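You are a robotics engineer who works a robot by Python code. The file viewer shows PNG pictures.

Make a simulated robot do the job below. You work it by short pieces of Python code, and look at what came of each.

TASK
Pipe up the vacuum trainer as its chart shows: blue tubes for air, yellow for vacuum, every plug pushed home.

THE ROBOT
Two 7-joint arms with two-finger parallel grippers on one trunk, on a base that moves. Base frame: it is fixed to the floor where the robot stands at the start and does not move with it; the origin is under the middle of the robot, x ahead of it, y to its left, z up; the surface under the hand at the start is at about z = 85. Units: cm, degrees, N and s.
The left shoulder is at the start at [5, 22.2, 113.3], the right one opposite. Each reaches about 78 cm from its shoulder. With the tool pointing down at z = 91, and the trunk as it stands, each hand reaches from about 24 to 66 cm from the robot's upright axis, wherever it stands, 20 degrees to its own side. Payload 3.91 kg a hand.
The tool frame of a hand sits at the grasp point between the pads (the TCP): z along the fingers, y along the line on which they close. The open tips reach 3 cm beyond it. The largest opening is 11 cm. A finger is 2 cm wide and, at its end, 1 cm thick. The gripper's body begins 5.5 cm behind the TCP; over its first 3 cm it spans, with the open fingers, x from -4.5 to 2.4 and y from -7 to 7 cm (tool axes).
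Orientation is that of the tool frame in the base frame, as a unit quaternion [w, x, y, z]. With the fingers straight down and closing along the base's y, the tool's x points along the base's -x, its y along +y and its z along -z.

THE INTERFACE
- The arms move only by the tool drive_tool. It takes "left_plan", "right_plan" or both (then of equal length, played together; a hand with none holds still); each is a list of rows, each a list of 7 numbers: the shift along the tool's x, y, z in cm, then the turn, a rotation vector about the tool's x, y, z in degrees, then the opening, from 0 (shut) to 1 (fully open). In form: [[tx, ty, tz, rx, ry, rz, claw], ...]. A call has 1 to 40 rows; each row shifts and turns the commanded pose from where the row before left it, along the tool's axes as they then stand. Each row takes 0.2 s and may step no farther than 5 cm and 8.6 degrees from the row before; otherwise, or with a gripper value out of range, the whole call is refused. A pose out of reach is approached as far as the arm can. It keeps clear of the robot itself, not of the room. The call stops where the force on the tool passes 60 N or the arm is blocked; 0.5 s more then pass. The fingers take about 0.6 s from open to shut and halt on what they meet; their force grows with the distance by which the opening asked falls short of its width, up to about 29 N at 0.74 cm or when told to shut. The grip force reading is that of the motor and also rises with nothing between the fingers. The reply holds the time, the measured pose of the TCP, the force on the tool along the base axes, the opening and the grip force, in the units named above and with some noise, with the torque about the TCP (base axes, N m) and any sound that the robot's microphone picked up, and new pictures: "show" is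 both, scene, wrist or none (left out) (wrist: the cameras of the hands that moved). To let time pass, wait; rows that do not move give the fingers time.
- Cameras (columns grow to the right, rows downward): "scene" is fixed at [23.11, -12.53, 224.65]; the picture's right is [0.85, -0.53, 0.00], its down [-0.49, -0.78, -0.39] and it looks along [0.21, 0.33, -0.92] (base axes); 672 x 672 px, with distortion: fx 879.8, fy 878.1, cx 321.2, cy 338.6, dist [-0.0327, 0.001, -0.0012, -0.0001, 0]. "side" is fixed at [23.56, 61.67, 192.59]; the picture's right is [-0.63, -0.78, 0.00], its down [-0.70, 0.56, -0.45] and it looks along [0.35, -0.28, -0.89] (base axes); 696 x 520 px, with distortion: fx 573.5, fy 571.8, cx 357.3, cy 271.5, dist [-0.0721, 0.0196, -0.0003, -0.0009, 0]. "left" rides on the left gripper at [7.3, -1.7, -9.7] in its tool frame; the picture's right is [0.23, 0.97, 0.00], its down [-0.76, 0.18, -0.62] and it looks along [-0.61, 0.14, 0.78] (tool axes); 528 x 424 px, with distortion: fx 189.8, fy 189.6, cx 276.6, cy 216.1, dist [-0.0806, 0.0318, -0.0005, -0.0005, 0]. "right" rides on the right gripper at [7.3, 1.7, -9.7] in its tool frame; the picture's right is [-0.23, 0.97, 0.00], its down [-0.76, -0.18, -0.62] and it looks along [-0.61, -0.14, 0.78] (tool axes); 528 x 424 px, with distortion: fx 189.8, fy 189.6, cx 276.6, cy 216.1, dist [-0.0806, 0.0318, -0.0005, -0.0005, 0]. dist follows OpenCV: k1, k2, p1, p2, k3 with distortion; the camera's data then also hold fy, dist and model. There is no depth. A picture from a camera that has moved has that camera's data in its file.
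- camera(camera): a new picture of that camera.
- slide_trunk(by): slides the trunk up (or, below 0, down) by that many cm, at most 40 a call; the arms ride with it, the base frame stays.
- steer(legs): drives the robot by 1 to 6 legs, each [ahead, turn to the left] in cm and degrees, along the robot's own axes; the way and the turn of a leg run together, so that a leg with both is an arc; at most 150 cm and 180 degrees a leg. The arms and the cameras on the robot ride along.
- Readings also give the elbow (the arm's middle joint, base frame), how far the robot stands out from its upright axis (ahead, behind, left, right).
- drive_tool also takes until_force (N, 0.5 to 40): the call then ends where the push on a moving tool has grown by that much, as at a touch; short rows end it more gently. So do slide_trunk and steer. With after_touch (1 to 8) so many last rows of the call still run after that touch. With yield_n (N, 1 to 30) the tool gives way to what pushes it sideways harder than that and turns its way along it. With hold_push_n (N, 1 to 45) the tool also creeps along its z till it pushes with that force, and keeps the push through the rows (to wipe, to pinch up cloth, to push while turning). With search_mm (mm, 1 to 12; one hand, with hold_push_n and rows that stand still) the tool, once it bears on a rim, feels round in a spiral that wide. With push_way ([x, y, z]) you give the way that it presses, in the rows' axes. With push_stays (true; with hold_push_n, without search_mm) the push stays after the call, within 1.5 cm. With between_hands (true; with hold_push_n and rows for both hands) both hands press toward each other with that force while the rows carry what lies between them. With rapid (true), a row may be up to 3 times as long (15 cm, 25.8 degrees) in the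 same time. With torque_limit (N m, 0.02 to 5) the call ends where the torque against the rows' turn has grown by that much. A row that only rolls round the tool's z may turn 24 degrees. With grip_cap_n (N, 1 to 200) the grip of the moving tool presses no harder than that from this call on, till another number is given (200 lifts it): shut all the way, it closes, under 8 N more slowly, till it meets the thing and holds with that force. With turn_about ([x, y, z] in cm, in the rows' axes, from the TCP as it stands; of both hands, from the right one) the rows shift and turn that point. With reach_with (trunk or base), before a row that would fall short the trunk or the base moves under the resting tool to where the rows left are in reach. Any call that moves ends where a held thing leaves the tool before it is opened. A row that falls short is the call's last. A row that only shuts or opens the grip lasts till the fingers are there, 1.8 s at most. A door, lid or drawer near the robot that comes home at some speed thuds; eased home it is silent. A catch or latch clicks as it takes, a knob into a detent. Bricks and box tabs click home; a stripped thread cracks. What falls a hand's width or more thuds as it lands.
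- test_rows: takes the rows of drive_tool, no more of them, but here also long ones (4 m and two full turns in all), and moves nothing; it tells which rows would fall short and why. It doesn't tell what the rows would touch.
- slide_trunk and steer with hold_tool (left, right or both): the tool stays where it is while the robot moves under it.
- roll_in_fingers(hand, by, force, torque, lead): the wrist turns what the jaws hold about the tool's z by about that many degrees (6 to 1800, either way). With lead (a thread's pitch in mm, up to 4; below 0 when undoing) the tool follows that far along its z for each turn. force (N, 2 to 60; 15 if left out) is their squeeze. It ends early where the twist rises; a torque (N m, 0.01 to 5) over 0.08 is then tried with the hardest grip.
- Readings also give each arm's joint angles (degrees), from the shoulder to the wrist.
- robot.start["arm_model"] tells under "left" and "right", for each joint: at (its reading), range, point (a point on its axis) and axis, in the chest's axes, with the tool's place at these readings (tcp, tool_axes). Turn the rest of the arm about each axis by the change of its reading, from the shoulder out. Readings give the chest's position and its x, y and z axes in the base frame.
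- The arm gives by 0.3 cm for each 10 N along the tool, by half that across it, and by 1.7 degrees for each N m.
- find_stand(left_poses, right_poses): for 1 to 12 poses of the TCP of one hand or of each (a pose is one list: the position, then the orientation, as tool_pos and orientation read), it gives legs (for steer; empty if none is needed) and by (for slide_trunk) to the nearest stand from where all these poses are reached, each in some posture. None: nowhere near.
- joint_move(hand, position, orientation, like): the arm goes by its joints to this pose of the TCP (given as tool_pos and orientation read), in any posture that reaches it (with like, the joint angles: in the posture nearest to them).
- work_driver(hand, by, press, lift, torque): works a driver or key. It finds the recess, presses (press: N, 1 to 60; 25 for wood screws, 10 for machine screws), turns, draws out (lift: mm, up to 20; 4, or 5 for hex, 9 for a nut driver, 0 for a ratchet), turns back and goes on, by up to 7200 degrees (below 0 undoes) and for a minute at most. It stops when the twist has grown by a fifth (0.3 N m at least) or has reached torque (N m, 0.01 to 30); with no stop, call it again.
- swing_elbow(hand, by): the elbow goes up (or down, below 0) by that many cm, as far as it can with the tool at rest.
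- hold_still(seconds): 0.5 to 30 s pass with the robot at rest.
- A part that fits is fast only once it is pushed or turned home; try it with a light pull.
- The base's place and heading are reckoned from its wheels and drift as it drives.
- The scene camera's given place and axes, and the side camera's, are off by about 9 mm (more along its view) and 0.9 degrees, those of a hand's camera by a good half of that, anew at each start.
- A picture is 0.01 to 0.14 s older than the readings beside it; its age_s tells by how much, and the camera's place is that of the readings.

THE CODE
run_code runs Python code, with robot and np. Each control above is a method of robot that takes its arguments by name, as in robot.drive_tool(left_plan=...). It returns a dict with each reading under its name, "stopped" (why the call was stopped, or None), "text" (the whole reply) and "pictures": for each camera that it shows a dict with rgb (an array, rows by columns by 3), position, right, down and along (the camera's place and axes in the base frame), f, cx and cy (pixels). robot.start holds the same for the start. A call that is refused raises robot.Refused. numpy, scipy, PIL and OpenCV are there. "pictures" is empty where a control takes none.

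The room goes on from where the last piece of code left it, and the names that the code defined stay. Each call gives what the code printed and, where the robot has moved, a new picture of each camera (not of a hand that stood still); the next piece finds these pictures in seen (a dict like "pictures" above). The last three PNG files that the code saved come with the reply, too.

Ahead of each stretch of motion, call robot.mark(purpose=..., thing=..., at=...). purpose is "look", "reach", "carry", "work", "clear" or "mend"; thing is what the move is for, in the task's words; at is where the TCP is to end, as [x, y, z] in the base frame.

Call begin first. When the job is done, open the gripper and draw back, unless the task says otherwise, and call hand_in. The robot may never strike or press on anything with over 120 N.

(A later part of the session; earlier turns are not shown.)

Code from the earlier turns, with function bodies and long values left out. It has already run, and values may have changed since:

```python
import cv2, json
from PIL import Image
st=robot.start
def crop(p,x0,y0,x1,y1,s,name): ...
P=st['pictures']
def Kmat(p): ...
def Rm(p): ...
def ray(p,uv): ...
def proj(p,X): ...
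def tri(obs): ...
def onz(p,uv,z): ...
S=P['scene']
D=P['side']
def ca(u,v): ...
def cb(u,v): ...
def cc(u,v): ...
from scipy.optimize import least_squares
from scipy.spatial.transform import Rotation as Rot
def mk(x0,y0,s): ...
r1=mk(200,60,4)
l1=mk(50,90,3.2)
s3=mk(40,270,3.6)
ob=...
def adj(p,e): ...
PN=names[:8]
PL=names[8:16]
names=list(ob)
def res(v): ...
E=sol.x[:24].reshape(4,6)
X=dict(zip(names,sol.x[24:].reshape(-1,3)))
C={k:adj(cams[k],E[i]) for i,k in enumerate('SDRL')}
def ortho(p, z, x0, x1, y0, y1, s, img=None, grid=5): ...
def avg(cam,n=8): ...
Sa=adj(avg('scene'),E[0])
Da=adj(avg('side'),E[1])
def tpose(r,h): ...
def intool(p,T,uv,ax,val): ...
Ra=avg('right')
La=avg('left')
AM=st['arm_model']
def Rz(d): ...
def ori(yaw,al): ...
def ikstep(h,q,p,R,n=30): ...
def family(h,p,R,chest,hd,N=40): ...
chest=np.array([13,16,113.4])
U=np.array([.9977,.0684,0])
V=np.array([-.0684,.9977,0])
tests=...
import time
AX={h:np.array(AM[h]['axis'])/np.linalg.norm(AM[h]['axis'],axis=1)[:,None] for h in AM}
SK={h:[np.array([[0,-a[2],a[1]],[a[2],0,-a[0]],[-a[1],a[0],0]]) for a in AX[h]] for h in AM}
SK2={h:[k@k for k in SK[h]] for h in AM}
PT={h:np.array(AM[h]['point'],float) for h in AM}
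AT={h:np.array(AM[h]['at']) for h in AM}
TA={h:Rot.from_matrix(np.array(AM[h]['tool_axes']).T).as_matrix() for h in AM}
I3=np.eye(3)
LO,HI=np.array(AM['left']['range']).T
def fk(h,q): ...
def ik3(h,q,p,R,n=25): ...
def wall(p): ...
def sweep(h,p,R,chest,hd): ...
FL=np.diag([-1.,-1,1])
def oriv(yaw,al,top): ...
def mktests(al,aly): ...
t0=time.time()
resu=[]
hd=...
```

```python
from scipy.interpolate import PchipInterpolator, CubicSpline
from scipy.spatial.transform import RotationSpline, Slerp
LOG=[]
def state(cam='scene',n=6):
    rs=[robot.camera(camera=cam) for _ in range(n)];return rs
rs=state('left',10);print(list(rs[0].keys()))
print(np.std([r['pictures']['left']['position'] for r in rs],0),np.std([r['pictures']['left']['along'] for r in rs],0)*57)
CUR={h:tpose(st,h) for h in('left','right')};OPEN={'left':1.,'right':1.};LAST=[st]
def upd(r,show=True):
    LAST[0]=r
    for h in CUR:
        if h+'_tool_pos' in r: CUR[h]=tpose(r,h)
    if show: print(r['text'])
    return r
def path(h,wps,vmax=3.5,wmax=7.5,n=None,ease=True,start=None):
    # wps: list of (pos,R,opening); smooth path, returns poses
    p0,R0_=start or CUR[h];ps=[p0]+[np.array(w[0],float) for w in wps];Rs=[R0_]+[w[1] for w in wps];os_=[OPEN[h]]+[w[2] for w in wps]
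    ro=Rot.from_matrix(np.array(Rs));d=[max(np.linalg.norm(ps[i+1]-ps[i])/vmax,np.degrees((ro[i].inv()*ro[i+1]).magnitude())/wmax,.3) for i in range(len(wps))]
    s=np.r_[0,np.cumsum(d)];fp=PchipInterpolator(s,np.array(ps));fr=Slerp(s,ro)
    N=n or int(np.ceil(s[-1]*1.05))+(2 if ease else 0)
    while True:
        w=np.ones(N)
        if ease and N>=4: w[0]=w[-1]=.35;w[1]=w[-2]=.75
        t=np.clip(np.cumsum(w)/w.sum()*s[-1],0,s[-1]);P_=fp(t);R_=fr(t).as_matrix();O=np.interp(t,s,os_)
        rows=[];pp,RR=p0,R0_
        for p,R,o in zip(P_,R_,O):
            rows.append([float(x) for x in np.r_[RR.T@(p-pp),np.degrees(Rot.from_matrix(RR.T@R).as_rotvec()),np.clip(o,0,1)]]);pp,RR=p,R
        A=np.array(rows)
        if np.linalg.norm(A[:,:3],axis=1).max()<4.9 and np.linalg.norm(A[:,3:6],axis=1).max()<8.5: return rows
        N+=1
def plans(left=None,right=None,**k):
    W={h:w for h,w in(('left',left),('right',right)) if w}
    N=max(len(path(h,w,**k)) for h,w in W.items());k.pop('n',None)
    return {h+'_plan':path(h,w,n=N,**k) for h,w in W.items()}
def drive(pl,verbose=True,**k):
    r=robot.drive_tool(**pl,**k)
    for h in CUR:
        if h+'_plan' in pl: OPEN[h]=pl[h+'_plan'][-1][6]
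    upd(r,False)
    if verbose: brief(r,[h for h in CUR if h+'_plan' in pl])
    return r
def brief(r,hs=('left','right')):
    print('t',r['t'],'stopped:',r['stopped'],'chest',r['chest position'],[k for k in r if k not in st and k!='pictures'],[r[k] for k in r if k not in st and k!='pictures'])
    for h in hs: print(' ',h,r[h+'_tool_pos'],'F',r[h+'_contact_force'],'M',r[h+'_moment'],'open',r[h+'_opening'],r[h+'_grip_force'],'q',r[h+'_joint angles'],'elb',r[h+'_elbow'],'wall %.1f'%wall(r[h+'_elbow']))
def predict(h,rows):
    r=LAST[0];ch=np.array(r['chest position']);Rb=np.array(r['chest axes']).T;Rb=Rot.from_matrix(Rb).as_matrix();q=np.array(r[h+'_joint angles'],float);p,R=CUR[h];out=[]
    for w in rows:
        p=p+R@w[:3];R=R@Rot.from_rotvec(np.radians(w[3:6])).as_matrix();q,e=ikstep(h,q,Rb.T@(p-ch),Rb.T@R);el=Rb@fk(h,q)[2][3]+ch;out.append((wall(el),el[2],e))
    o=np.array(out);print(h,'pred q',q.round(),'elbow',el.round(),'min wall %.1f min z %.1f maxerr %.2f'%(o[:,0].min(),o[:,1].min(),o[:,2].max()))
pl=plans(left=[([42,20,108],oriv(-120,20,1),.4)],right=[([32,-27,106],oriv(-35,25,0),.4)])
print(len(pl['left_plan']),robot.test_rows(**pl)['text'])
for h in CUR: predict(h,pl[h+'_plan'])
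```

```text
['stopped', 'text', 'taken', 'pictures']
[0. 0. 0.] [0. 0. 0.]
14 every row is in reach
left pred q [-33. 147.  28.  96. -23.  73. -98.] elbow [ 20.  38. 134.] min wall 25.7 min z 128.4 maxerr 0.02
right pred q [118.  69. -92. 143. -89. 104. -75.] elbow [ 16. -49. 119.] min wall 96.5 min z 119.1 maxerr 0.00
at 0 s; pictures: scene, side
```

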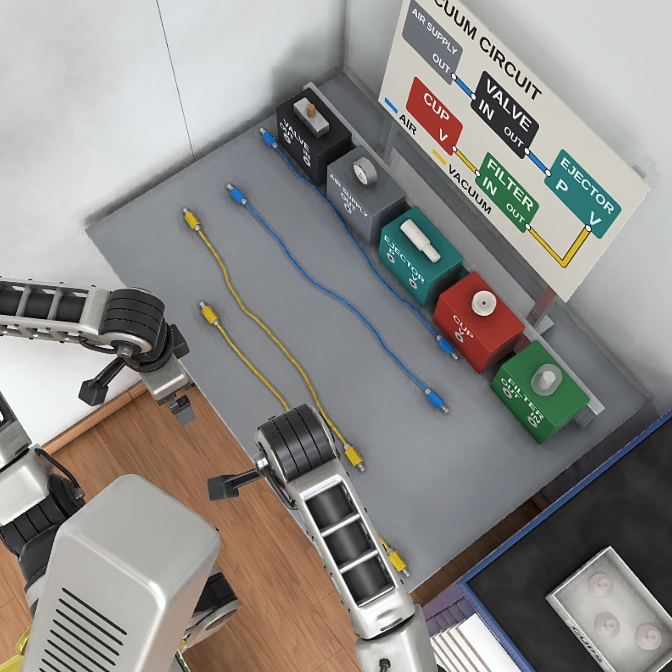

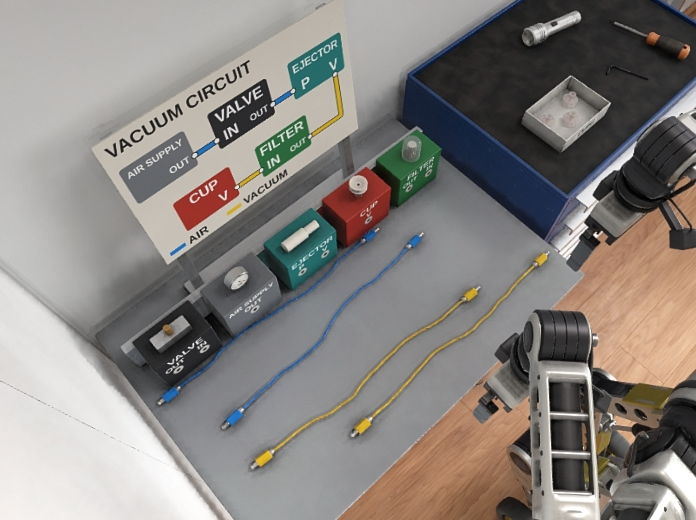

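```python
pL=np.array([43,19,102.]);RL=oriv(-105,25,1)
for a in sweep('left',pL,RL,np.array([0,0,113.4]),0): print(round(a[0]),a[1].round(),a[2].round())
pR=np.array([36,-32,104.]);RR_=oriv(-35,20,0)
for a in sweep('right',pR,RR_,np.array([0,0,113.4]),0): print(round(a[0]),a[1].round(),a[2].round())
for h in CUR:
    p=P[h];T=tpose(st,h);print(h,T[1].T@(p['position']-T[0]),(T[1].T@Rm(p)).T.round(4).tolist())
```

```text
-1 [ 57.  38. -30. 100. -89. 116. -52.] [ 26.  40. 102.]
10 [ 66.  47. -45. 100. -81. 105. -53.] [ 25.  43. 106.]
19 [ 76.  52. -60. 100. -74.  96. -55.] [ 24.  45. 110.]
26 [ 87.  54. -75. 100. -68.  89. -57.] [ 24.  45. 113.]
32 [ 98.  55. -90. 100. -63.  83. -60.] [ 23.  46. 116.]
38 [ 110.   54. -105.  100.  -56.   77.  -64.] [ 23.  45. 119.]
27 [ 121.   52. -120.  100.  -49.   72.  -68.] [ 23.  45. 123.]
12 [ 131.   47. -135.  100.  -40.   66.  -75.] [ 22.  43. 126.]
-4 [  55.   66.  -30.  132. -105.  119.  -96.] [ 17. -49. 107.]
3 [  68.   72.  -45.  132. -101.  112.  -94.] [ 15. -50. 111.]
8 [ 81.  75. -60. 132. -98. 107. -93.] [ 15. -50. 113.]
11 [ 94.  76. -75. 132. -97. 104. -93.] [ 14. -51. 115.]
12 [108.  77. -90. 132. -95. 100. -92.] [ 13. -51. 116.]
12 [ 122.   76. -105.  132.  -94.   97.  -92.] [ 13. -51. 118.]
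12 [ 136.   75. -120.  132.  -92.   93.  -92.] [ 12. -50. 119.]
12 [ 149.   72. -135.  132.  -90.   88.  -92.] [ 12. -50. 122.]
left [ 7.23 -1.57 -9.73] [[0.2248, 0.9744, 0.0006], [-0.7618, 0.1762, -0.6235], [-0.6077, 0.1397, 0.7818]]
right [ 7.3   1.52 -9.78] [[-0.2262, 0.9741, 0.0005], [-0.7621, -0.1767, -0.6228], [-0.6065, -0.1414, 0.7824]]
at 0 s; pictures: none, as the robot has not moved
```

```python
def quat(R): q=Rot.from_matrix(R).as_quat();return [float(q[3]),float(q[0]),float(q[1]),float(q[2])]
robot.mark(purpose='reach',thing='blue tube',at=[56,-7,111])
r=drive(plans(right=[(pR,RR_,.4)]),show='none')
robot.mark(purpose='reach',thing='blue tube',at=[50.6,44.3,109])
r=robot.joint_move(hand='left',position=pL.tolist(),orientation=quat(RL),like=[87,54,-75,100,-68,89,-57]);upd(r,False);brief(r)
print(r['stands out'])
```

```text
t 3.7 stopped: None chest [-0.03, 0.03, 113.42] ["right joints allow a turn about the tool's z of"] [[260.0, -80.0]]
  right [35.77, -31.98, 104.09] F [0.0, -0.2, 0.4] M [-0.03, 0.01, -0.01] open 4.41 0.0 q [117.7, 76.6, -99.8, 131.7, -93.9, 98.4, -92.5] elb [12.87, -50.38, 117.07] wall 124.5
t 7.1 stopped: None chest [0.07, 0.1, 113.24] [] []
  left [42.9, 19.2, 102.12] F [-0.6, 0.3, -0.1] M [0.03, -0.01, -0.01] open 11.01 0.0 q [85.6, 54.2, -72.9, 99.8, -68.7, 90.6, -57.3] elb [23.71, 45.15, 112.34] wall 29.8
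  right [35.77, -31.95, 104.14] F [-0.3, -0.4, -0.4] M [0.02, 0.01, 0.0] open 4.41 0.0 q [118.3, 76.4, -100.1, 131.6, -93.5, 98.5, -92.5] elb [12.93, -50.94, 117.35] wall 125.1
[50.7, 29.3, 52.1, 57.0]
at 7 s; pictures: scene, right, left, side
```

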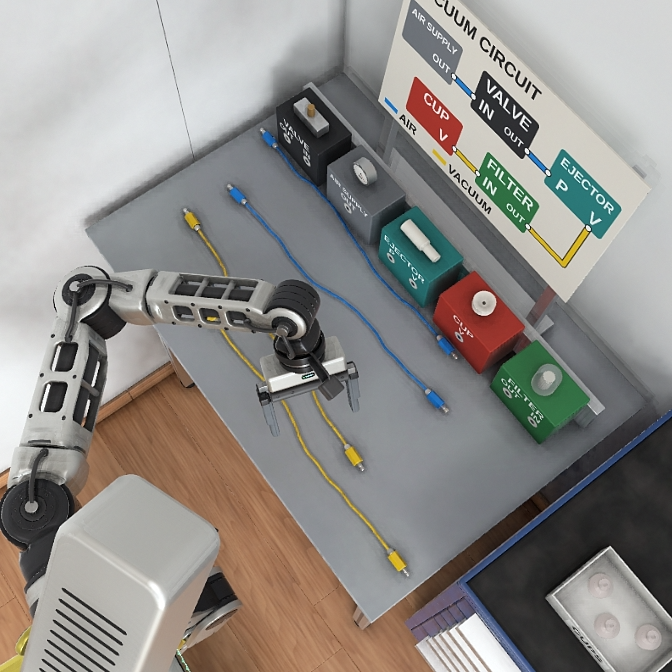

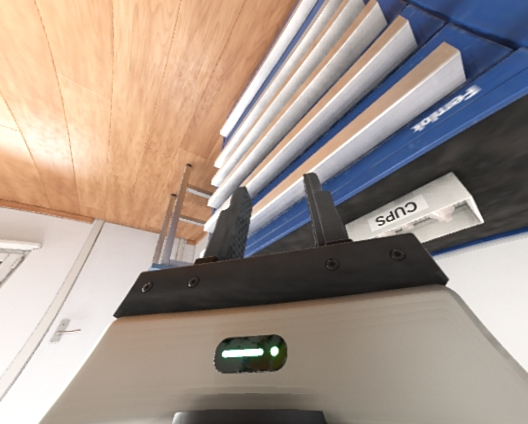

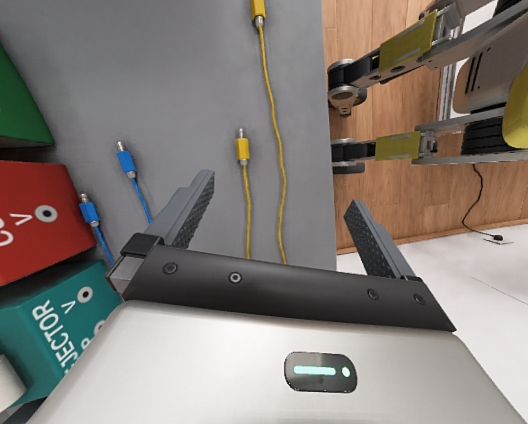

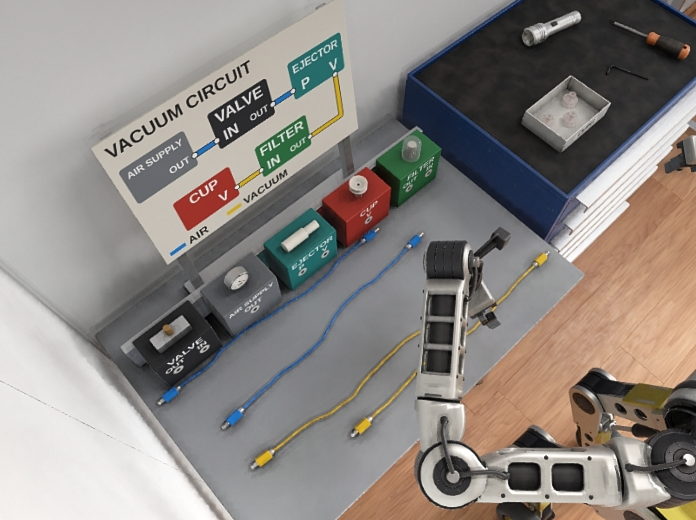

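```python
PIC={'R0':Ra,'L0':La};PIC['L1']=avg('left');PIC['S1']=avg('scene');PIC['D1']=avg('side')
pl=plans(left=[([47,-8,100],oriv(-98,30,1),.4)]);print(robot.test_rows(**pl)['text']);predict('left',pl['left_plan'])
robot.mark(purpose='reach',thing='blue tube',at=[61,19,107])
r=drive(pl,show='none');PIC['L2']=avg('left');print(r['stands out'])
el=np.array(r['left_elbow']);print('elbow radius',np.hypot(*el[:2]))
if np.hypot(*el[:2])<48:
    r=robot.slide_trunk(by=7);upd(r,False)
    r=robot.steer(legs=[[0,48.5],[20.8,0],[0,-34.5]]);upd(r)
```

```text
every row is in reach
left pred q [ 87.  12. -79.  78. -79.  74. -34.] elbow [ 35.  26. 112.] min wall 30.0 min z 111.9 maxerr 0.02
t 9.7 stopped: None chest [-0.0, 0.09, 113.58] ["left joints allow a turn about the tool's z of"] [[140.0, -210.0]]
  left [46.95, -8.19, 99.79] F [-0.2, -0.1, 0.0] M [-0.02, 0.03, 0.04] open 4.4 0.0 q [85.5, 11.4, -78.1, 77.5, -80.7, 74.5, -33.6] elb [34.48, 26.18, 111.62] wall 49.5
[53.5, 29.3, 32.7, 57.0]
elbow radius 43.29275689997115
t: 16.8
left_tool_pos: [62.28, 17.15, 106.68]
left_orientation: [0.175, 0.704, -0.661, 0.19]
left_contact_force: [0.3, 0.2, 0.0]
left_moment: [-0.01, 0.03, -0.01]
left_opening: 4.4
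left_grip_force: 0.0
left_joint angles: [86.1, 11.6, -78.8, 77.6, -79.8, 74.0, -33.9]
left_elbow: [43.25, 48.14, 118.82]
right_tool_pos: [56.07, -8.38, 111.15]
right_orientation: [0.169, 0.196, 0.965, -0.036]
right_contact_force: [0.3, -0.3, 0.6]
right_moment: [0.0, 0.01, -0.02]
right_opening: 4.41
right_grip_force: 0.1
right_joint angles: [119.1, 76.5, -101.5, 131.9, -93.8, 97.9, -92.3]
right_elbow: [37.71, -31.49, 124.43]
trunk travel left (down, up): [-44.6, 3.6]
robot x, y, heading: [14.85, 15.91, 11.9]
stands out: [53.5, 29.3, 32.8, 57.0]
chest position: [14.7, 15.63, 120.47]
chest axes: [[0.9795, 0.2015, -0.0001], [-0.2015, 0.9795, -0.0002], [0.0, 0.0002, 1.0]]
at 17 s; pictures: scene, right, left, side
```

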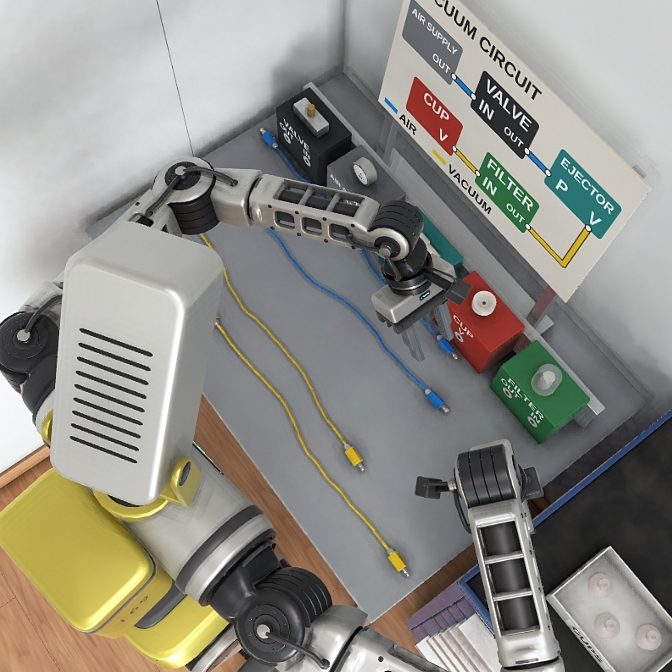

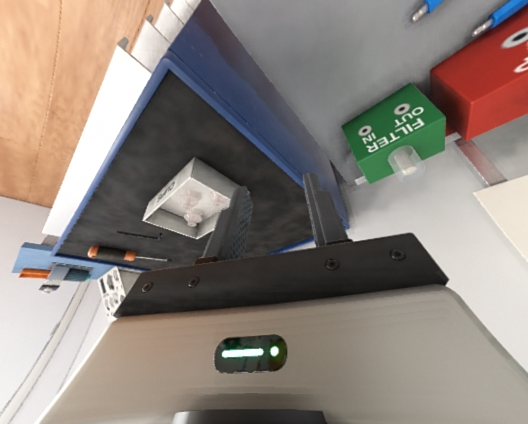

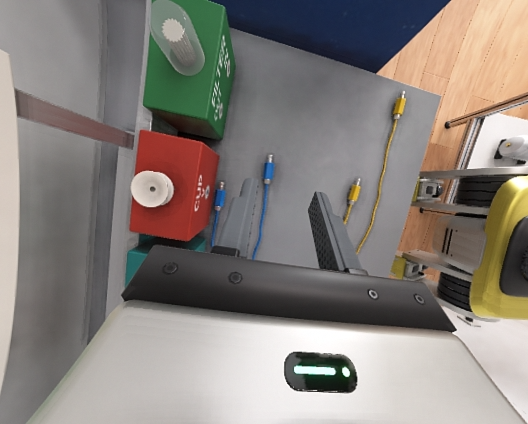

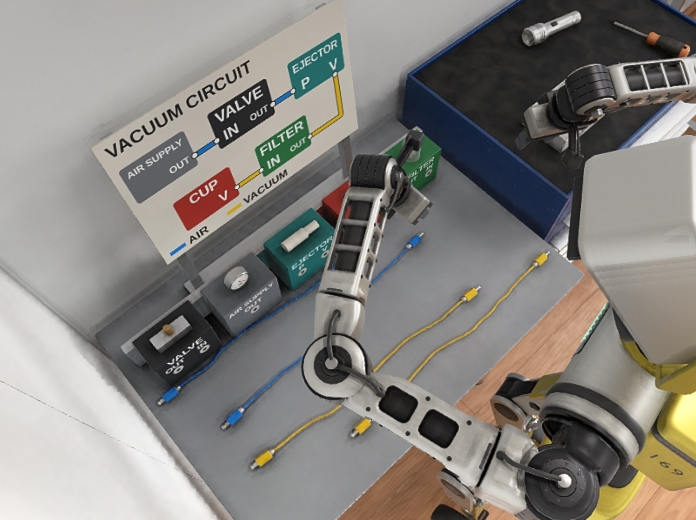

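```python
PIC['L3']=avg('left');PIC['R3']=avg('right')
def sheet(items,name,cols=4,W=24,s=7):
    tiles=[]
    for p,uv,lab in items:
        M=np.array([[1/s,0,uv[0]-W+.5/s],[0,1/s,uv[1]-W+.5/s]]);t=cv2.warpAffine(p['rgb'],M,(int(2*W*s),int(2*W*s)),flags=cv2.INTER_CUBIC|cv2.WARP_INVERSE_MAP)
        cv2.drawMarker(t,(int(W*s),int(W*s)),(255,0,255),0,9,1);cv2.putText(t,lab,(3,14),0,.5,(255,0,255),1);tiles.append(t)
    while len(tiles)%cols: tiles.append(np.zeros_like(tiles[0]))
    Image.fromarray(np.vstack([np.hstack(tiles[i:i+cols]) for i in range(0,len(tiles),cols)])).save(name)
items=[]
for k in ['L1','L2','L3','R3']:
    p=adj(PIC[k],E[3] if k[0]=='L' else E[2])
    for n in names:
        if (X[n]-p['position'])@p['along']<3: continue
        uv=proj(p,X[n])
        if 5<uv[0]<523 and 3<uv[1]<(240 if uv[0]>140 else 310): items.append((p,uv,k+' '+n))
sheet(items,'a.png',5,20,7)
Image.fromarray(np.vstack([np.hstack([PIC['L1']['rgb'],PIC['L2']['rgb']]),np.hstack([PIC['L3']['rgb'],PIC['R3']['rgb']])])).save('b.png')
```

```text
at 17 s; pictures: a.png, b.png
```

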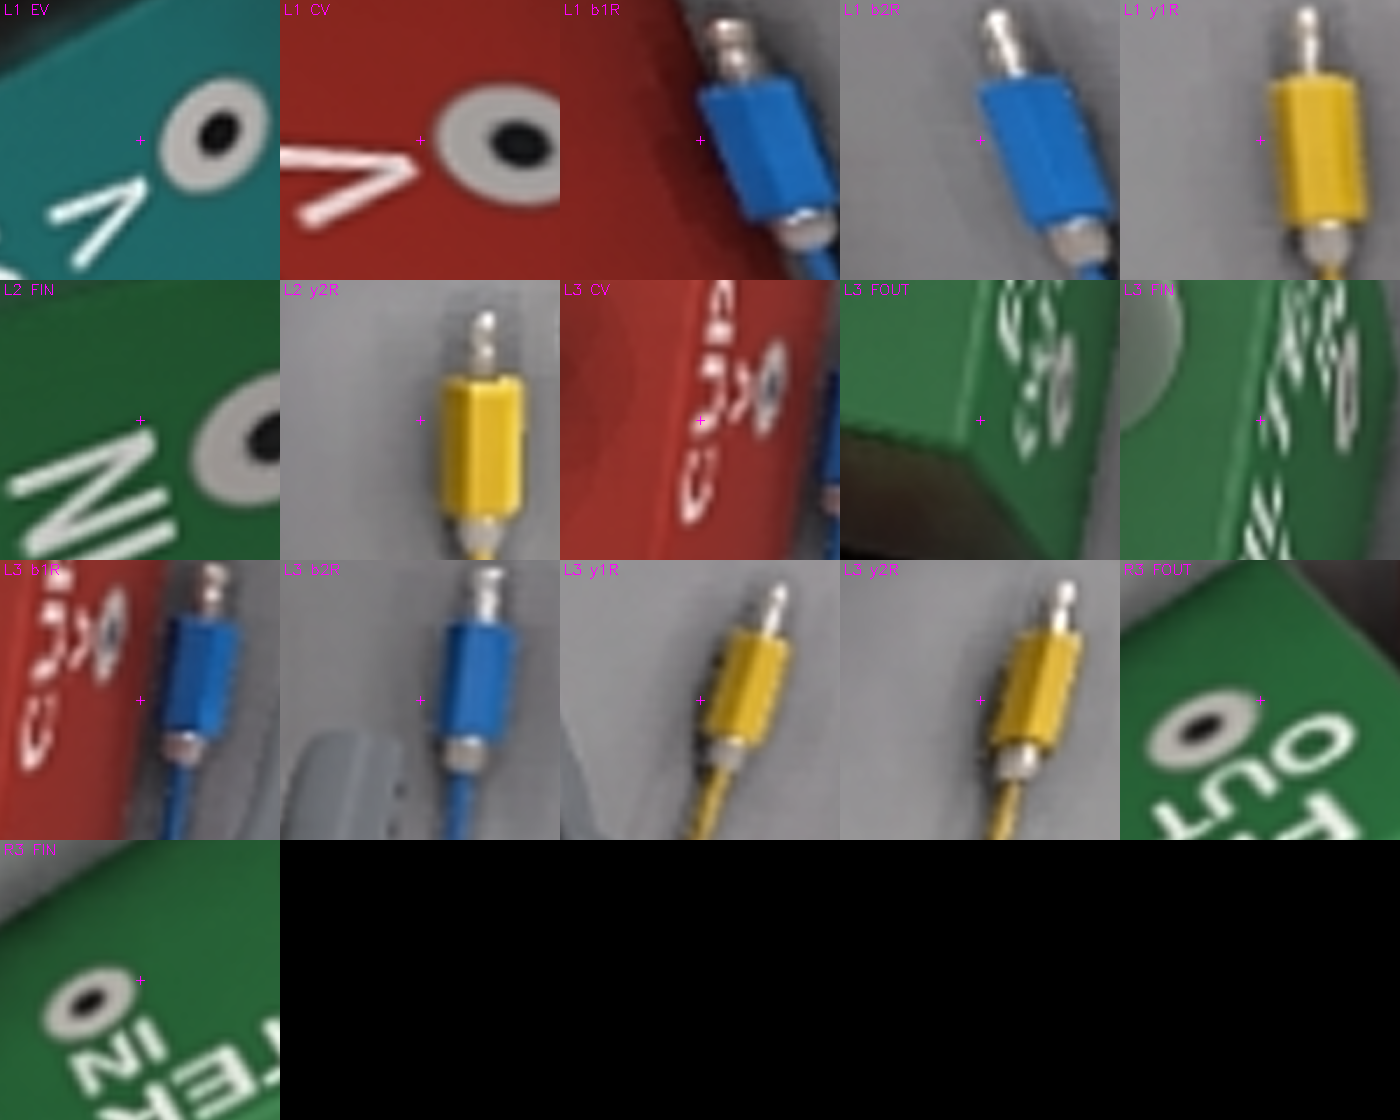

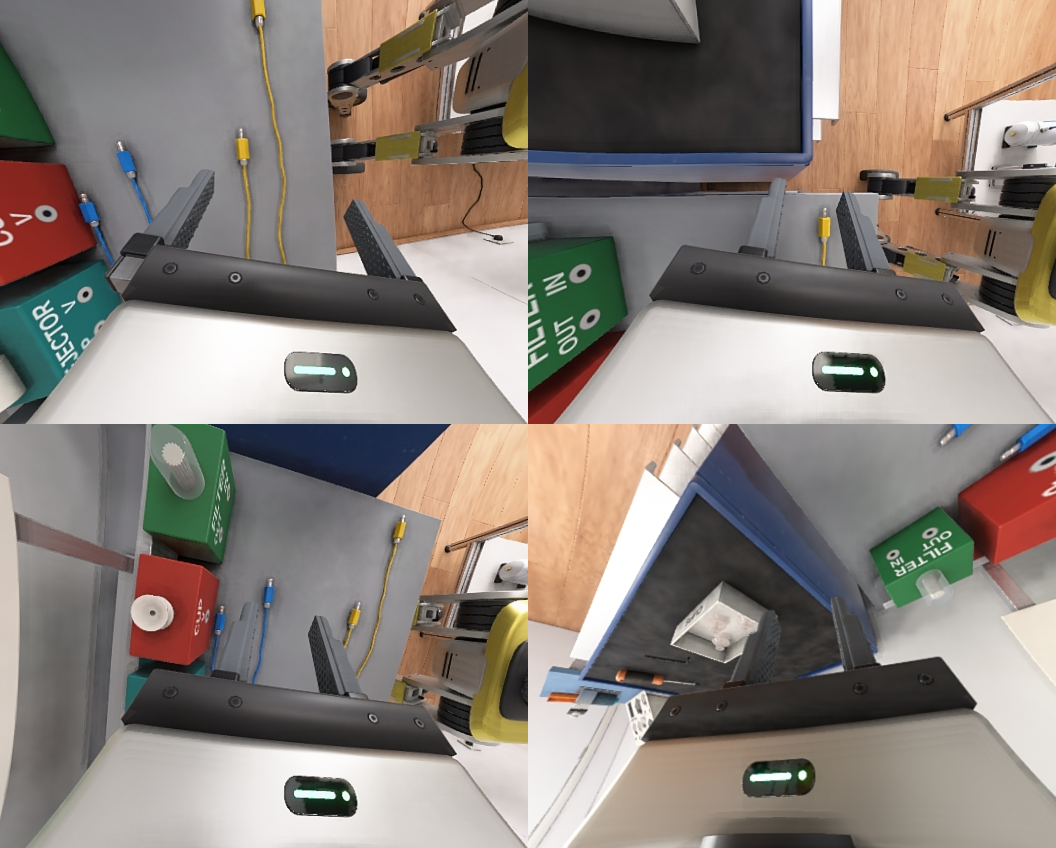

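```python
from scipy import ndimage as ndi
def patch(p,uv,W,s):
    M=np.array([[1/s,0,uv[0]-W+.5/s],[0,1/s,uv[1]-W+.5/s]]);return cv2.warpAffine(p['rgb'].astype(np.float32),M,(int(2*W*s),int(2*W*s)),flags=cv2.INTER_CUBIC|cv2.WARP_INVERSE_MAP),M
def pxsize(p,Xw): return p['f']/max(1,(np.array(Xw)-p['position'])@p['along'])
def plug_c(p,uv,col,k,ret=False):
    W=int(max(12,3.2*k));s=6;t,M=patch(p,uv,W,s)
    m=(t[...,2]-t[...,0])/(t[...,2]+t[...,0]+10) if col=='b' else (t[...,0]-t[...,2])/(t[...,2]+t[...,0]+10)
    m=(m>.28).astype(np.uint8);r=int(max(2,.42*k*s));mo=cv2.morphologyEx(m,cv2.MORPH_OPEN,cv2.getStructuringElement(cv2.MORPH_ELLIPSE,(2*r+1,2*r+1)))
    lab,n=ndi.label(mo)
    if n==0: return None
    cs=np.array(ndi.center_of_mass(mo,lab,range(1,n+1)));i=np.argmin(np.linalg.norm(cs-W*s,axis=1));mm=(lab==i+1).astype(np.uint8)
    mm=cv2.dilate(mm,cv2.getStructuringElement(cv2.MORPH_ELLIPSE,(r|1,r|1)))&m
    hull=cv2.convexHull(cv2.findNonZero(mm));mo_=cv2.moments(hull);c=M@[mo_['m10']/mo_['m00'],mo_['m01']/mo_['m00'],1]
    return (c,hull[:,0]@M[:,:2].T+M[:,2]) if ret else c
def rays(p,uvs):
    n=cv2.undistortPointsIter(np.array(uvs,float)[:,None],Kmat(p),np.array(p['dist'],float),None,None,(3,50,1e-8))[:,0]
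    return np.c_[n,np.ones(len(n))]@Rm(p).T
def port_c(p,uv,Xw,r1=1.1,r2=.42,free=False,mask=None):
    o=np.array(p['position']);onface=lambda d:o+d*(((Xw-o)@U)/(d@U))[:,None]
    k=pxsize(p,Xw);W=int(2*k+4);g=np.array([(u,v) for u in range(int(uv[0])-W,int(uv[0])+W+1) for v in range(int(uv[1])-W,int(uv[1])+W+1) if 0<=u<p['rgb'].shape[1]-1 and 0<=v<p['rgb'].shape[0]-1])
    F=lambda g:(lambda Q:np.c_[Q@V,Q[:,2]])(onface(rays(p,g)))
    Q=F(g);Ju=F(g+[1,0])-Q;Jv=F(g+[0,1])-Q;c=F([uv])[0];I=p['rgb'][g[:,1],g[:,0]].astype(float)
    x=np.r_[c,r1,r2]
    for it in range(3):
        sel=np.linalg.norm(Q-x[:2],axis=1)<r1+.3
        if mask is not None: sel&=mask(g)
        q,ju,jv,ii=Q[sel],Ju[sel],Jv[sel],I[sel]
        def f(y):
            d=q-y[:2];rr=np.linalg.norm(d,axis=1)+1e-6;n=d/rr[:,None];w=.42*np.hypot((n*ju).sum(1),(n*jv).sum(1))+1e-6
            a=1/(1+np.exp(np.clip((rr-(y[2] if free else r1))/w,-30,30)));b=1/(1+np.exp(np.clip((rr-(y[3] if free else r2))/w,-30,30)))
            A=np.c_[1-a,a-b,b];return (A@np.linalg.lstsq(A,ii,rcond=None)[0]-ii).ravel()
        so=least_squares(f,x,loss='soft_l1',f_scale=10,x_scale=.1,diff_step=None);x=so.x
    Xf=(Xw@U)*U+x[0]*V+[0,0,x[1]]
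    return (proj(p,Xf),x[2:],np.sqrt(np.mean(so.fun**2)))
PIC['S0']=avg and dict(S,rgb=Sa['rgb']);PIC['D0']=dict(D,rgb=Da['rgb'])
EP0={k:0 for k in ['S0','D0','R0','L0','L1','L2']};EP0.update(L3=1,R3=1)
OB=[]
def addob(k,n,uv,sig=None,Xg=None):
    p=PIC[k];Xw=X[n] if Xg is None else Xg
    if n in PN:
        c,rad,rms=port_c(p,uv,Xw);
    else: c=plug_c(p,uv,n[0],pxsize(p,Xw));rms=0
    OB[:]=[o for o in OB if o[:2]!=(k,n)];OB.append((k,n,np.array(c),sig or (.25 if n in PN else .35)));return np.array(c)-uv,round(rms,1)
for n in names:
    for c,uv in ob[n]: print(c,n,*addob(c+'0',n,uv),end=' | ')
    print()
man={'L1':{'EV':(85,295),'CV':(46,213),'b1R':(90,211),'b2R':(126,161),'y1R':(242,149)},'L2':{'FIN':(52,273),'FOUT':(61,319),'y2R':(296,228)},
'L3':{'CV':(207,191),'b1R':(220,199),'b2R':(269,172),'y1R':(355,193),'y2R':(400,108)},'R3':{'FOUT':(403,109),'FIN':(366,130)}}
for k in man:
    for n,uv in man[k].items(): print(k,n,*addob(k,n,uv))
for k,n in [('L1','CV'),('L1','EV'),('L2','FIN'),('L2','FOUT')]: print(port_c(PIC[k],man[k][n],X[n],free=True))
```

```text
S VOUT [ 0.05 -0.18] 21.6 | D VOUT [0.48 0.22] 13.9 | R VOUT [0.52 0.15] 9.2 | 
S VIN [-0.03 -0.31] 18.1 | D VIN [0.18 0.37] 12.5 | R VIN [0.69 0.23] 10.9 | 
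S SOUT [0.02 0.03] 17.0 | D SOUT [0.01 0.1 ] 13.5 | R SOUT [-0.08  0.14] 10.3 | 
S EP [0.13 0.02] 18.8 | D EP [0.28 0.45] 10.3 | 
S EV [0.15 0.21] 17.7 | D EV [0.36 0.37] 14.7 | 
S CV [0.22 0.07] 17.0 | D CV [0.28 0.61] 10.7 | R CV [0.08 0.21] 7.5 | 
S FOUT [0.04 0.27] 16.1 | D FOUT [0.32 0.19] 12.5 | R FOUT [-0.02  0.05] 6.9 | 
S FIN [0.09 0.24] 15.5 | D FIN [0.23 0.21] 10.3 | R FIN [ 0.02 -0.  ] 11.0 | 
S b1L [0.41 0.09] 0 | D b1L [ 0.23 -0.28] 0 | 
S b1R [ 0.09 -0.29] 0 | D b1R [-0.25  1.07] 0 | R b1R [-0.1  -0.04] 0 | 
S b2L [0.19 0.27] 0 | D b2L [-0.13  0.48] 0 | 
S b2R [-0.39 -0.66] 0 | D b2R [-0.31 -0.01] 0 | R b2R [-0.11  0.09] 0 | 
S y1L [-0.04  0.43] 0 | D y1L [0.11 0.18] 0 | 
S y1R [-0.25  0.24] 0 | D y1R [-0.11  0.9 ] 0 | R y1R [ 0.29 -0.15] 0 | 
S y2L [0.1  0.21] 0 | D y2L [0.01 0.26] 0 | R y2L [-0.07  0.1 ] 0 | L y2L [ 0.5  -0.02] 0 | 
S y2R [-0.05  0.21] 0 | D y2R [0.07 0.41] 0 | R y2R [ 0.47 -0.01] 0 | L y2R [ 0.57 -0.29] 0 | 
L1 EV [-0.08 -0.98] 10.1
L1 CV [0.39 0.15] 9.7
L1 b1R [-0.96  0.34] 0
L1 b2R [0.  0.2] 0
L1 y1R [ 0.26 -0.37] 0
L2 FIN [ 0.54 -0.08] 11.8
L2 FOUT [ 1.15 -0.47] 11.8
L2 y2R [-0.13 -1.23] 0
L3 CV [-0.23  0.7 ] 12.0
L3 b1R [-0.51 -1.48] 0
L3 b2R [-0.73 -1.58] 0
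L3 y1R [-1.25 -0.5 ] 0
L3 y2R [-1.3  -1.59] 0
R3 FOUT [-1.62 -0.32] 7.4
R3 FIN [-1.65  0.26] 5.8
(array([ 46.42, 213.16]), array([1.14, 0.45]), np.float64(5.814163422888368))
(array([ 84.91, 294.01]), array([1.14, 0.44]), np.float64(8.016556666150676))
(array([ 52.56, 272.9 ]), array([1.16, 0.46]), np.float64(5.3212588392756395))
(array([ 62.16, 318.51]), array([1.16, 0.45]), np.float64(6.168112399112557))
at 17 s; pictures: none, as the robot has not moved
```

```python
port_c.__defaults__=(1.15,.45,False,None)
rg=mk(100,140,3.6);lg=mk(90,150,3.4)
GR={'R':[rg(170,528),rg(336,511),rg(835,447),rg(1072,411),rg(147,474),rg(1129,335),rg(49,631),rg(1254,507)],
    'L':[lg(272,402),lg(494,435),lg(963,489),lg(1120,506),lg(222,324),lg(1131,450),lg(107,492),lg(1247,613)]}
def nomcam(c):
    sg=1 if c=='R' else -1;al=np.array([-7.3,-1.7*sg,9.7]);
    al=np.array([-.6071,-.1408*sg,.7821]);rt=np.array([-.2258*sg,.9742,0]);al/=np.linalg.norm(al);rt-=al*(rt@al);rt/=np.linalg.norm(rt)
    return dict(PIC['L0'],position=np.array([7.3,1.7*sg,-9.7]),right=rt,down=np.cross(al,rt),along=al)
NC={c:nomcam(c) for c in 'LR'}
def fproj(p,pos,R,Xs):
    c=(Xs-pos)@R;n=c[:,:2]/c[:,2:];k=p['dist'];r2=(n**2).sum(1,keepdims=True)
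    m=n*(1+k[0]*r2+k[1]*r2**2)+np.c_[2*k[2]*n[:,0]*n[:,1]+k[3]*(r2[:,0]+2*n[:,0]**2),k[2]*(r2[:,0]+2*n[:,1]**2)+2*k[3]*n[:,0]*n[:,1]]
    return m*[p['f'],p['fy']]+[p['cx'],p['cy']]
def rv(d): return cv2.Rodrigues(np.radians(np.array(d,float)))[0]
def ortho_n(R): u,_,vt=np.linalg.svd(R);return u@vt
BA={};EXTRA=[]
def campose(k,E,T,dk):
    p=PIC[k];R=ortho_n(Rm(p));pos=np.array(p['position'],float)
    if dk is not None: pos=pos+dk[:3];R=rv(dk[3:])@R
    e=E['SDRL'.index(k[0])];pos=pos+R@e[:3];R=R@rv(e[3:])
    if EP0.get(k,1)==0 or k[0] in 'SD':
        Q=rv([0,0,T[2]]);pos=Q@(pos-[15,15,0])+[15+T[0],15+T[1],0];R=Q@R
    return pos,R
def runba(show=True,sp=.07,sr=.08):
    global X,E
    nm=sorted({o[1] for o in OB});ks=sorted({o[0] for o in OB});hk=[k for k in ks if k[0] in 'LR']
    by={k:([nm.index(o[1]) for o in OB if o[0]==k],np.array([o[2] for o in OB if o[0]==k]),np.array([o[3] for o in OB if o[0]==k])) for k in ks}
    def un(v): return v[:24].reshape(4,6),v[24:27],v[27:36],v[36:36+6*len(hk)].reshape(-1,6),v[36+6*len(hk):].reshape(-1,3)
    ip=[nm.index(n) for n in PN];il=[nm.index(n) for n in nm if n[:3] in PL and len(n)==3 or n.endswith('_t')]
    def f(v):
        E_,T,g,dk,Xs=un(v);r=[]
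        for k in ks:
            pos,R=campose(k,E_,T,dk[hk.index(k)] if k in hk else None);i,uv,sg=by[k];r.append(((fproj(PIC[k],pos,R,Xs[i])-uv)/sg[:,None]).ravel())
        r.append((E_/(np.array([.5,.5,.8,.55,.55,.55])*np.array([1,1,.55,.55])[:,None])).ravel());r.append(T/[1.5,1.5,2]);r.append((dk/([sp]*3+[sr]*3)).ravel())
        z=Xs[il,2];r.append((z-z.mean())/.06);Pp=Xs[ip];r.append((Pp[:,2]-Pp[:,2].mean())/.015)
        t=Pp[0,:2]-Pp[-1,:2];t/=np.linalg.norm(t);q=Pp[:,:2]-Pp[:,:2].mean(0);r.append((q@[t[1],-t[0]])/.02);s=q@t
        c=np.array([(s[0]+s[1])/2,s[2],(s[3]+s[4])/2,s[5],(s[6]+s[7])/2]);r.append(np.diff(c,2)/.03);r.append(np.diff([s[0]-s[1],s[3]-s[4],s[6]-s[7]])/.03)
        G=np.array([[g[0],-g[1],g[3]],[g[0],-g[2],g[3]],[g[0],g[2],g[3]],[g[0],g[1],g[3]],[g[4],-g[5],g[6]],[g[4],g[5],g[6]],[g[4],-g[8],g[7]],[g[4],g[8],g[7]]])
        for c in 'RL':
            e=E_['SDRL'.index(c)];R=Rm(NC[c]);r.append(((fproj(NC[c],NC[c]['position']+R@e[:3],R@rv(e[3:]),G)-GR[c])/np.array([.5]*4+[.9]*4)[:,None]).ravel())
        r.append([(g[4]-2.4)/.08,(g[0]-2.4)/.2,(g[6]+5.5)/.15,(g[5]-g[8])/.1])
        for ex in EXTRA: r.append(ex(E_,dict(zip(nm,Xs))))
        return np.concatenate(r)
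    v0=np.r_[E.ravel(),BA.get('T',np.zeros(3)),BA.get('g',[2.4,4.2,2.3,-6.2,2.4,5,-5.5,-7.3,5]),np.array([BA.get(k,np.zeros(6)) for k in hk]).ravel(),np.array([X[n] for n in nm]).ravel()]
    so=least_squares(f,v0,loss='soft_l1',f_scale=2,max_nfev=25);E,BA['T'],BA['g'],dk,Xs=un(so.x)
    for k,d in zip(hk,dk): BA[k]=d
    X.update(zip(nm,Xs));sd=np.sqrt(np.diag(np.linalg.inv(so.jac.T@so.jac)));sE,sT,_,_,sX=un(sd)
    t=X['VOUT']-X['FIN'];t[2]=0;V[:]=t/np.linalg.norm(t);U[:]=[V[1],-V[0],0]
    if show:
        print('cost %.0f n %d'%(so.cost,len(so.fun)-len(v0)),'T',BA['T'],'g',BA['g'],'yaw %.2f'%np.degrees(np.arctan2(U[1],U[0])));print(E);print('sd',sE[2:])
        for n,s_ in zip(nm,sX): print(n,X[n],s_)
        i=0
        for k in ks:
            m=len(by[k][0]);rr=so.fun[i:i+2*m].reshape(-1,2)*by[k][2][:,None];i+=2*m
            print(k,'rms %.2f'%np.sqrt((rr**2).mean()),BA.get(k,''),[(nm[j],a.round(1).tolist()) for j,a in zip(by[k][0],rr) if np.abs(a).max()>.7])
def cal(p,c,dk=None):
    PIC[c+'tmp']=p;pos,R=campose(c+'tmp',E,BA['T'],dk);del PIC[c+'tmp'];q=dict(p,position=pos);q['right'],q['down'],q['along']=R.T;return q
def calk(k):
    pos,R=campose(k,E,BA['T'],BA.get(k));q=dict(PIC[k],position=pos);q['right'],q['down'],q['along']=R.T;return q
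t0=time.time();runba();print(time.time()-t0)
```

```text
cost 24 n 128 T [ 0.25 -0.43 -0.57] g [ 2.5   4.48  2.46 -6.32  2.4   5.39 -5.45 -7.3   5.37] yaw 3.15
[[ 0.5   0.66  0.84 -1.28  0.37  0.59]
 [ 0.12  0.12  0.83 -0.33  0.38  0.04]
 [ 0.09 -0.1  -0.55 -0.06 -0.38 -0.38]
 [-0.44 -0.53 -0.53  0.03 -0.41  0.24]]
sd [[0.04 0.08 0.14 0.14 0.11 0.09]
 [0.04 0.09 0.14 0.14 0.11 0.09]]
CV [71.83 18.17 89.43] [0.09 0.09 0.15]
EP [70.84 36.22 89.43] [0.12 0.12 0.15]
EV [71.17 30.2  89.43] [0.11 0.11 0.15]
FIN [72.82  0.12 89.43] [0.1  0.09 0.15]
FOUT [72.49  6.14 89.44] [0.09 0.09 0.15]
SOUT [70.17 48.24 89.43] [0.14 0.14 0.15]
VIN [69.51 60.27 89.43] [0.17 0.16 0.15]
VOUT [69.18 66.28 89.44] [0.18 0.17 0.15]
b1L [67.68 70.29 85.54] [0.2  0.19 0.16]
b1R [70.41 18.95 85.55] [0.1  0.1  0.16]
b2L [56.44 63.31 85.54] [0.18 0.17 0.16]
b2R [63.32 12.3  85.54] [0.09 0.09 0.16]
y1L [46.97 63.36 85.54] [0.18 0.18 0.16]
y1R [46.75 11.92 85.53] [0.1  0.11 0.16]
y2L [40.21 45.9  85.54] [0.15 0.15 0.16]
y2R [43.03 -5.49 85.57] [0.11 0.12 0.15]
D0 rms 0.05  []
L0 rms 0.06 [-0.01  0.01 -0.01  0.01  0.01  0.02] []
L1 rms 0.08 [-0.    0.02 -0.01  0.02  0.01 -0.01] []
L2 rms 0.12 [ 0.02 -0.07  0.06 -0.03 -0.04 -0.01] []
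L3 rms 0.12 [-0.01  0.01 -0.    0.02  0.   -0.  ] []
R0 rms 0.06 [-0.01  0.05 -0.02  0.    0.02  0.03] []
R3 rms 0.03 [ 0.01 -0.01  0.01 -0.01 -0.01 -0.01] []
S0 rms 0.08  []
6.783909559249878
at 17 s; pictures: none, as the robot has not moved
```

```python
def dirv(yaw,pit=0): y=np.radians(yaw);p=np.radians(pit);return np.array([np.cos(y)*np.cos(p),np.sin(y)*np.cos(p),np.sin(p)])
DIM={'L':2.8,'R':.88}
def hexpts(c,yaw,pit=0,roll=0,L=None,R=None):
    L=L or DIM['L'];R=R or DIM['R'];d=dirv(yaw,pit);s=dirv(yaw+90);u=np.cross(d,s);a=np.radians(np.arange(6)*60+roll)
    ring=R*(np.outer(np.cos(a),s)+np.outer(np.sin(a),u));return np.r_[c+ring+d*L/2,c+ring-d*L/2]
DIRS=np.array([[np.cos(a),np.sin(a)] for a in np.arange(24)*np.pi/12])
def fitplug(ps,c0,yaw0,col,dims=False,z=None):
    H=[(plug_c(p,proj(p,c0),col,pxsize(p,c0),True)[1]@DIRS.T).max(0) for p in ps];z=c0[2] if z is None else z
    def f(v):
        Q=hexpts(np.r_[v[:2],z],v[2],0,0,*(v[3:5] if dims else ()));return np.concatenate([(proj(p,Q)@DIRS.T).max(0)-h+v[-1] for p,h in zip(ps,H)]+[[v[-1]*2]])
    so=least_squares(f,np.r_[c0[:2],yaw0,[2.8,.88] if dims else [],0]);return so.x,np.sqrt((so.fun**2).mean())
for n,y0,ks in [('b2R',-84,['L1','L3']),('y1R',-90,['L1','L3']),('y2R',-86,['L2','L3']),('b1R',-86,['L1','L3'])]:
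    print(n,*fitplug([calk(k) for k in ks],X[n],y0,n[0],True))
o=[ortho(calk(k),85.54,X[n][0]-3,X[n][0]+3,X[n][1]-4,X[n][1]+4,60,grid=1) for k,n in [('L1','y1R'),('L2','y2R'),('L3','b2R'),('L3','b1R'),('L1','b2R'),('S0','b2R')]]
o=[a[:358,:478] for a in o];Image.fromarray(np.vstack([np.hstack(o[:3]),np.hstack(o[3:])])).save('a.png')
Sc=calk('S0');Dc=calk('D0');print(onz(Sc,(85,232),84.8),onz(Sc,(344,72),84.8),onz(Sc,s3(20,665),0),onz(Sc,s3(380,440),0))
```

```text
b2R [ 63.3   12.34 -82.89   2.64   0.78   0.15] 0.2975301601057397
y1R [ 46.77  11.96 -90.83   2.75   0.78   0.04] 0.3803074958486298
y2R [ 43.06  -5.45 -84.98   2.58   0.77   0.14] 0.38068147912385486
b1R [ 70.39  18.98 -86.88   2.77   0.76   0.02] 0.35286203554055734
[30.01 72.17 84.8 ] [88.15 75.6  84.8 ] [-5.48 72.25  0.  ] [24.78 72.82  0.  ]
at 17 s; pictures: a.png
```

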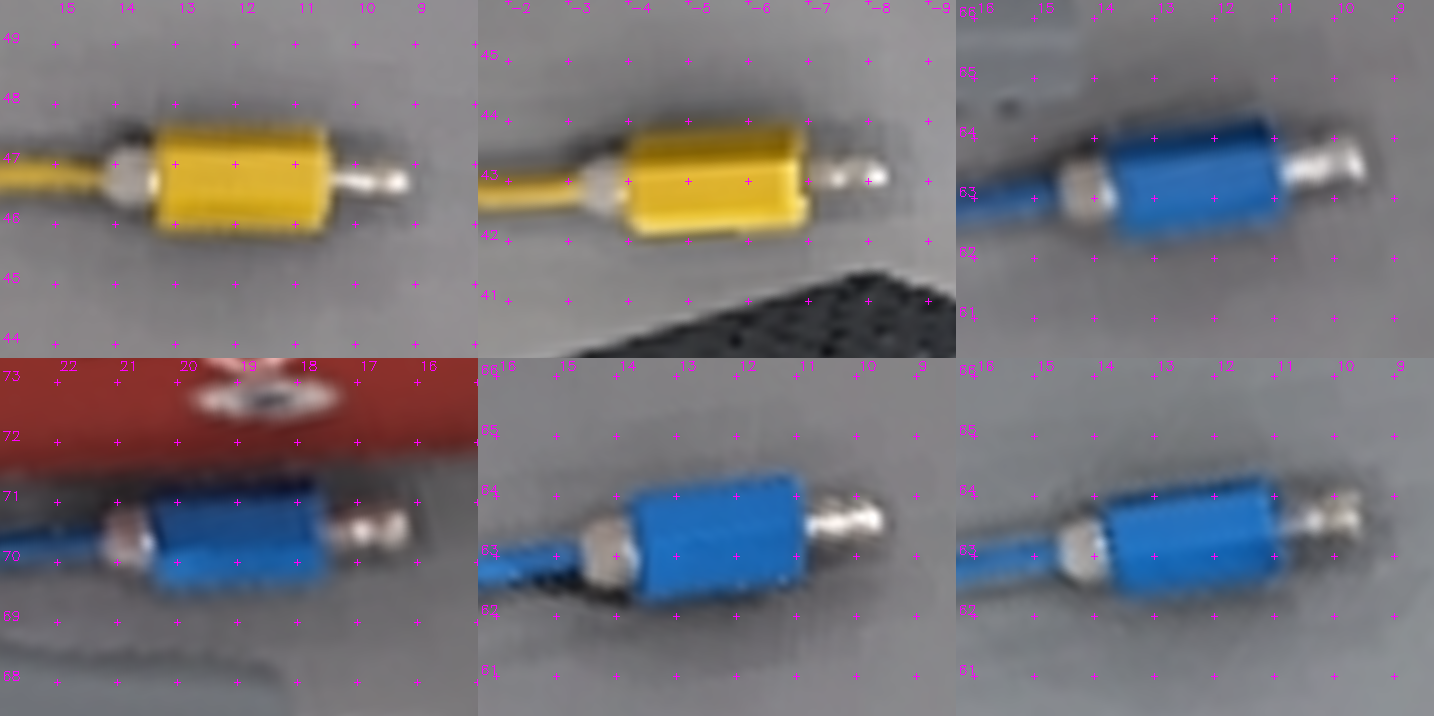

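```python
def wall(p): return 73.6+.055*(p[0]-25)-p[1]
DIM.update(L=2.7,R=.8);ZT=84.78
def grasp(c,yaw,al,top,ahead=1.35,gap=.12):
    a=np.radians(al);p=np.array(c,float)-dirv(yaw)*ahead;p[2]=ZT+gap+np.sin(a)+3*np.cos(a);return p,oriv(yaw,al,top)
def campose2tool(p,c):
    Rt=ortho_n(Rm(p))@Rm(NC[c]).T;return np.array(p['position'])-Rt@NC[c]['position'],Rt
gp,gR=grasp(X['b2R'],-83,30,1)
pl=plans(left=[(gp+[0,0,4.5],gR,.36)]);print(robot.test_rows(**pl)['text']);predict('left',pl['left_plan'])
robot.mark(purpose='reach',thing='blue tube',at=gp.tolist())
r=drive(pl,show='none');PIC['L4']=avg('left');print(gp+[0,0,4.5],campose2tool(PIC['L4'],'L')[0],np.degrees(Rot.from_matrix(gR.T@campose2tool(PIC['L4'],'L')[1]).as_rotvec()))
def show_marks(p,ns,name,s=2.5,box=None):
    im=cv2.resize(p['rgb'],None,fx=s,fy=s,interpolation=cv2.INTER_CUBIC)
    for n in ns:
        Xw=X[n] if isinstance(n,str) else np.array(n)
        if (Xw-p['position'])@p['along']<1: continue
        uv=(proj(p,Xw)+.5)*s
        if np.abs(uv).max()<5000:
            cv2.drawMarker(im,tuple(int(a) for a in uv),(255,0,255),0,9,1)
            if isinstance(n,str): cv2.putText(im,n,(int(uv[0])+8,int(uv[1])-8),0,.5,(255,0,255),1)
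    if box: im=im[int(box[1]*s):int(box[3]*s),int(box[0]*s):int(box[2]*s)]
    if name: Image.fromarray(im).save(name)
    return im
show_marks(cal(PIC['L4'],'L'),names,'a.png');
```

```text
every row is in reach
left pred q [ 73.   5. -87.  69. -89.  60. -36.] elbow [ 43.  45. 112.] min wall 26.3 min z 111.9 maxerr 0.02
t 18.7 stopped: None chest [14.7, 15.61, 120.47] ["left joints allow a turn about the tool's z of"] [[130.0, -210.0]]
  left [62.95, 13.64, 92.62] F [0.2, 0.4, 0.0] M [0.01, 0.02, 0.0] open 3.99 0.1 q [73.1, 4.8, -86.7, 68.7, -89.2, 60.5, -35.7] elb [42.88, 44.7, 111.87] wall 29.9
[63.15 13.64 92.5 ] [62.88 13.65 92.57] [-0.31 -0.2  -0.06]
at 19 s; pictures: scene, left, side, a.png
```

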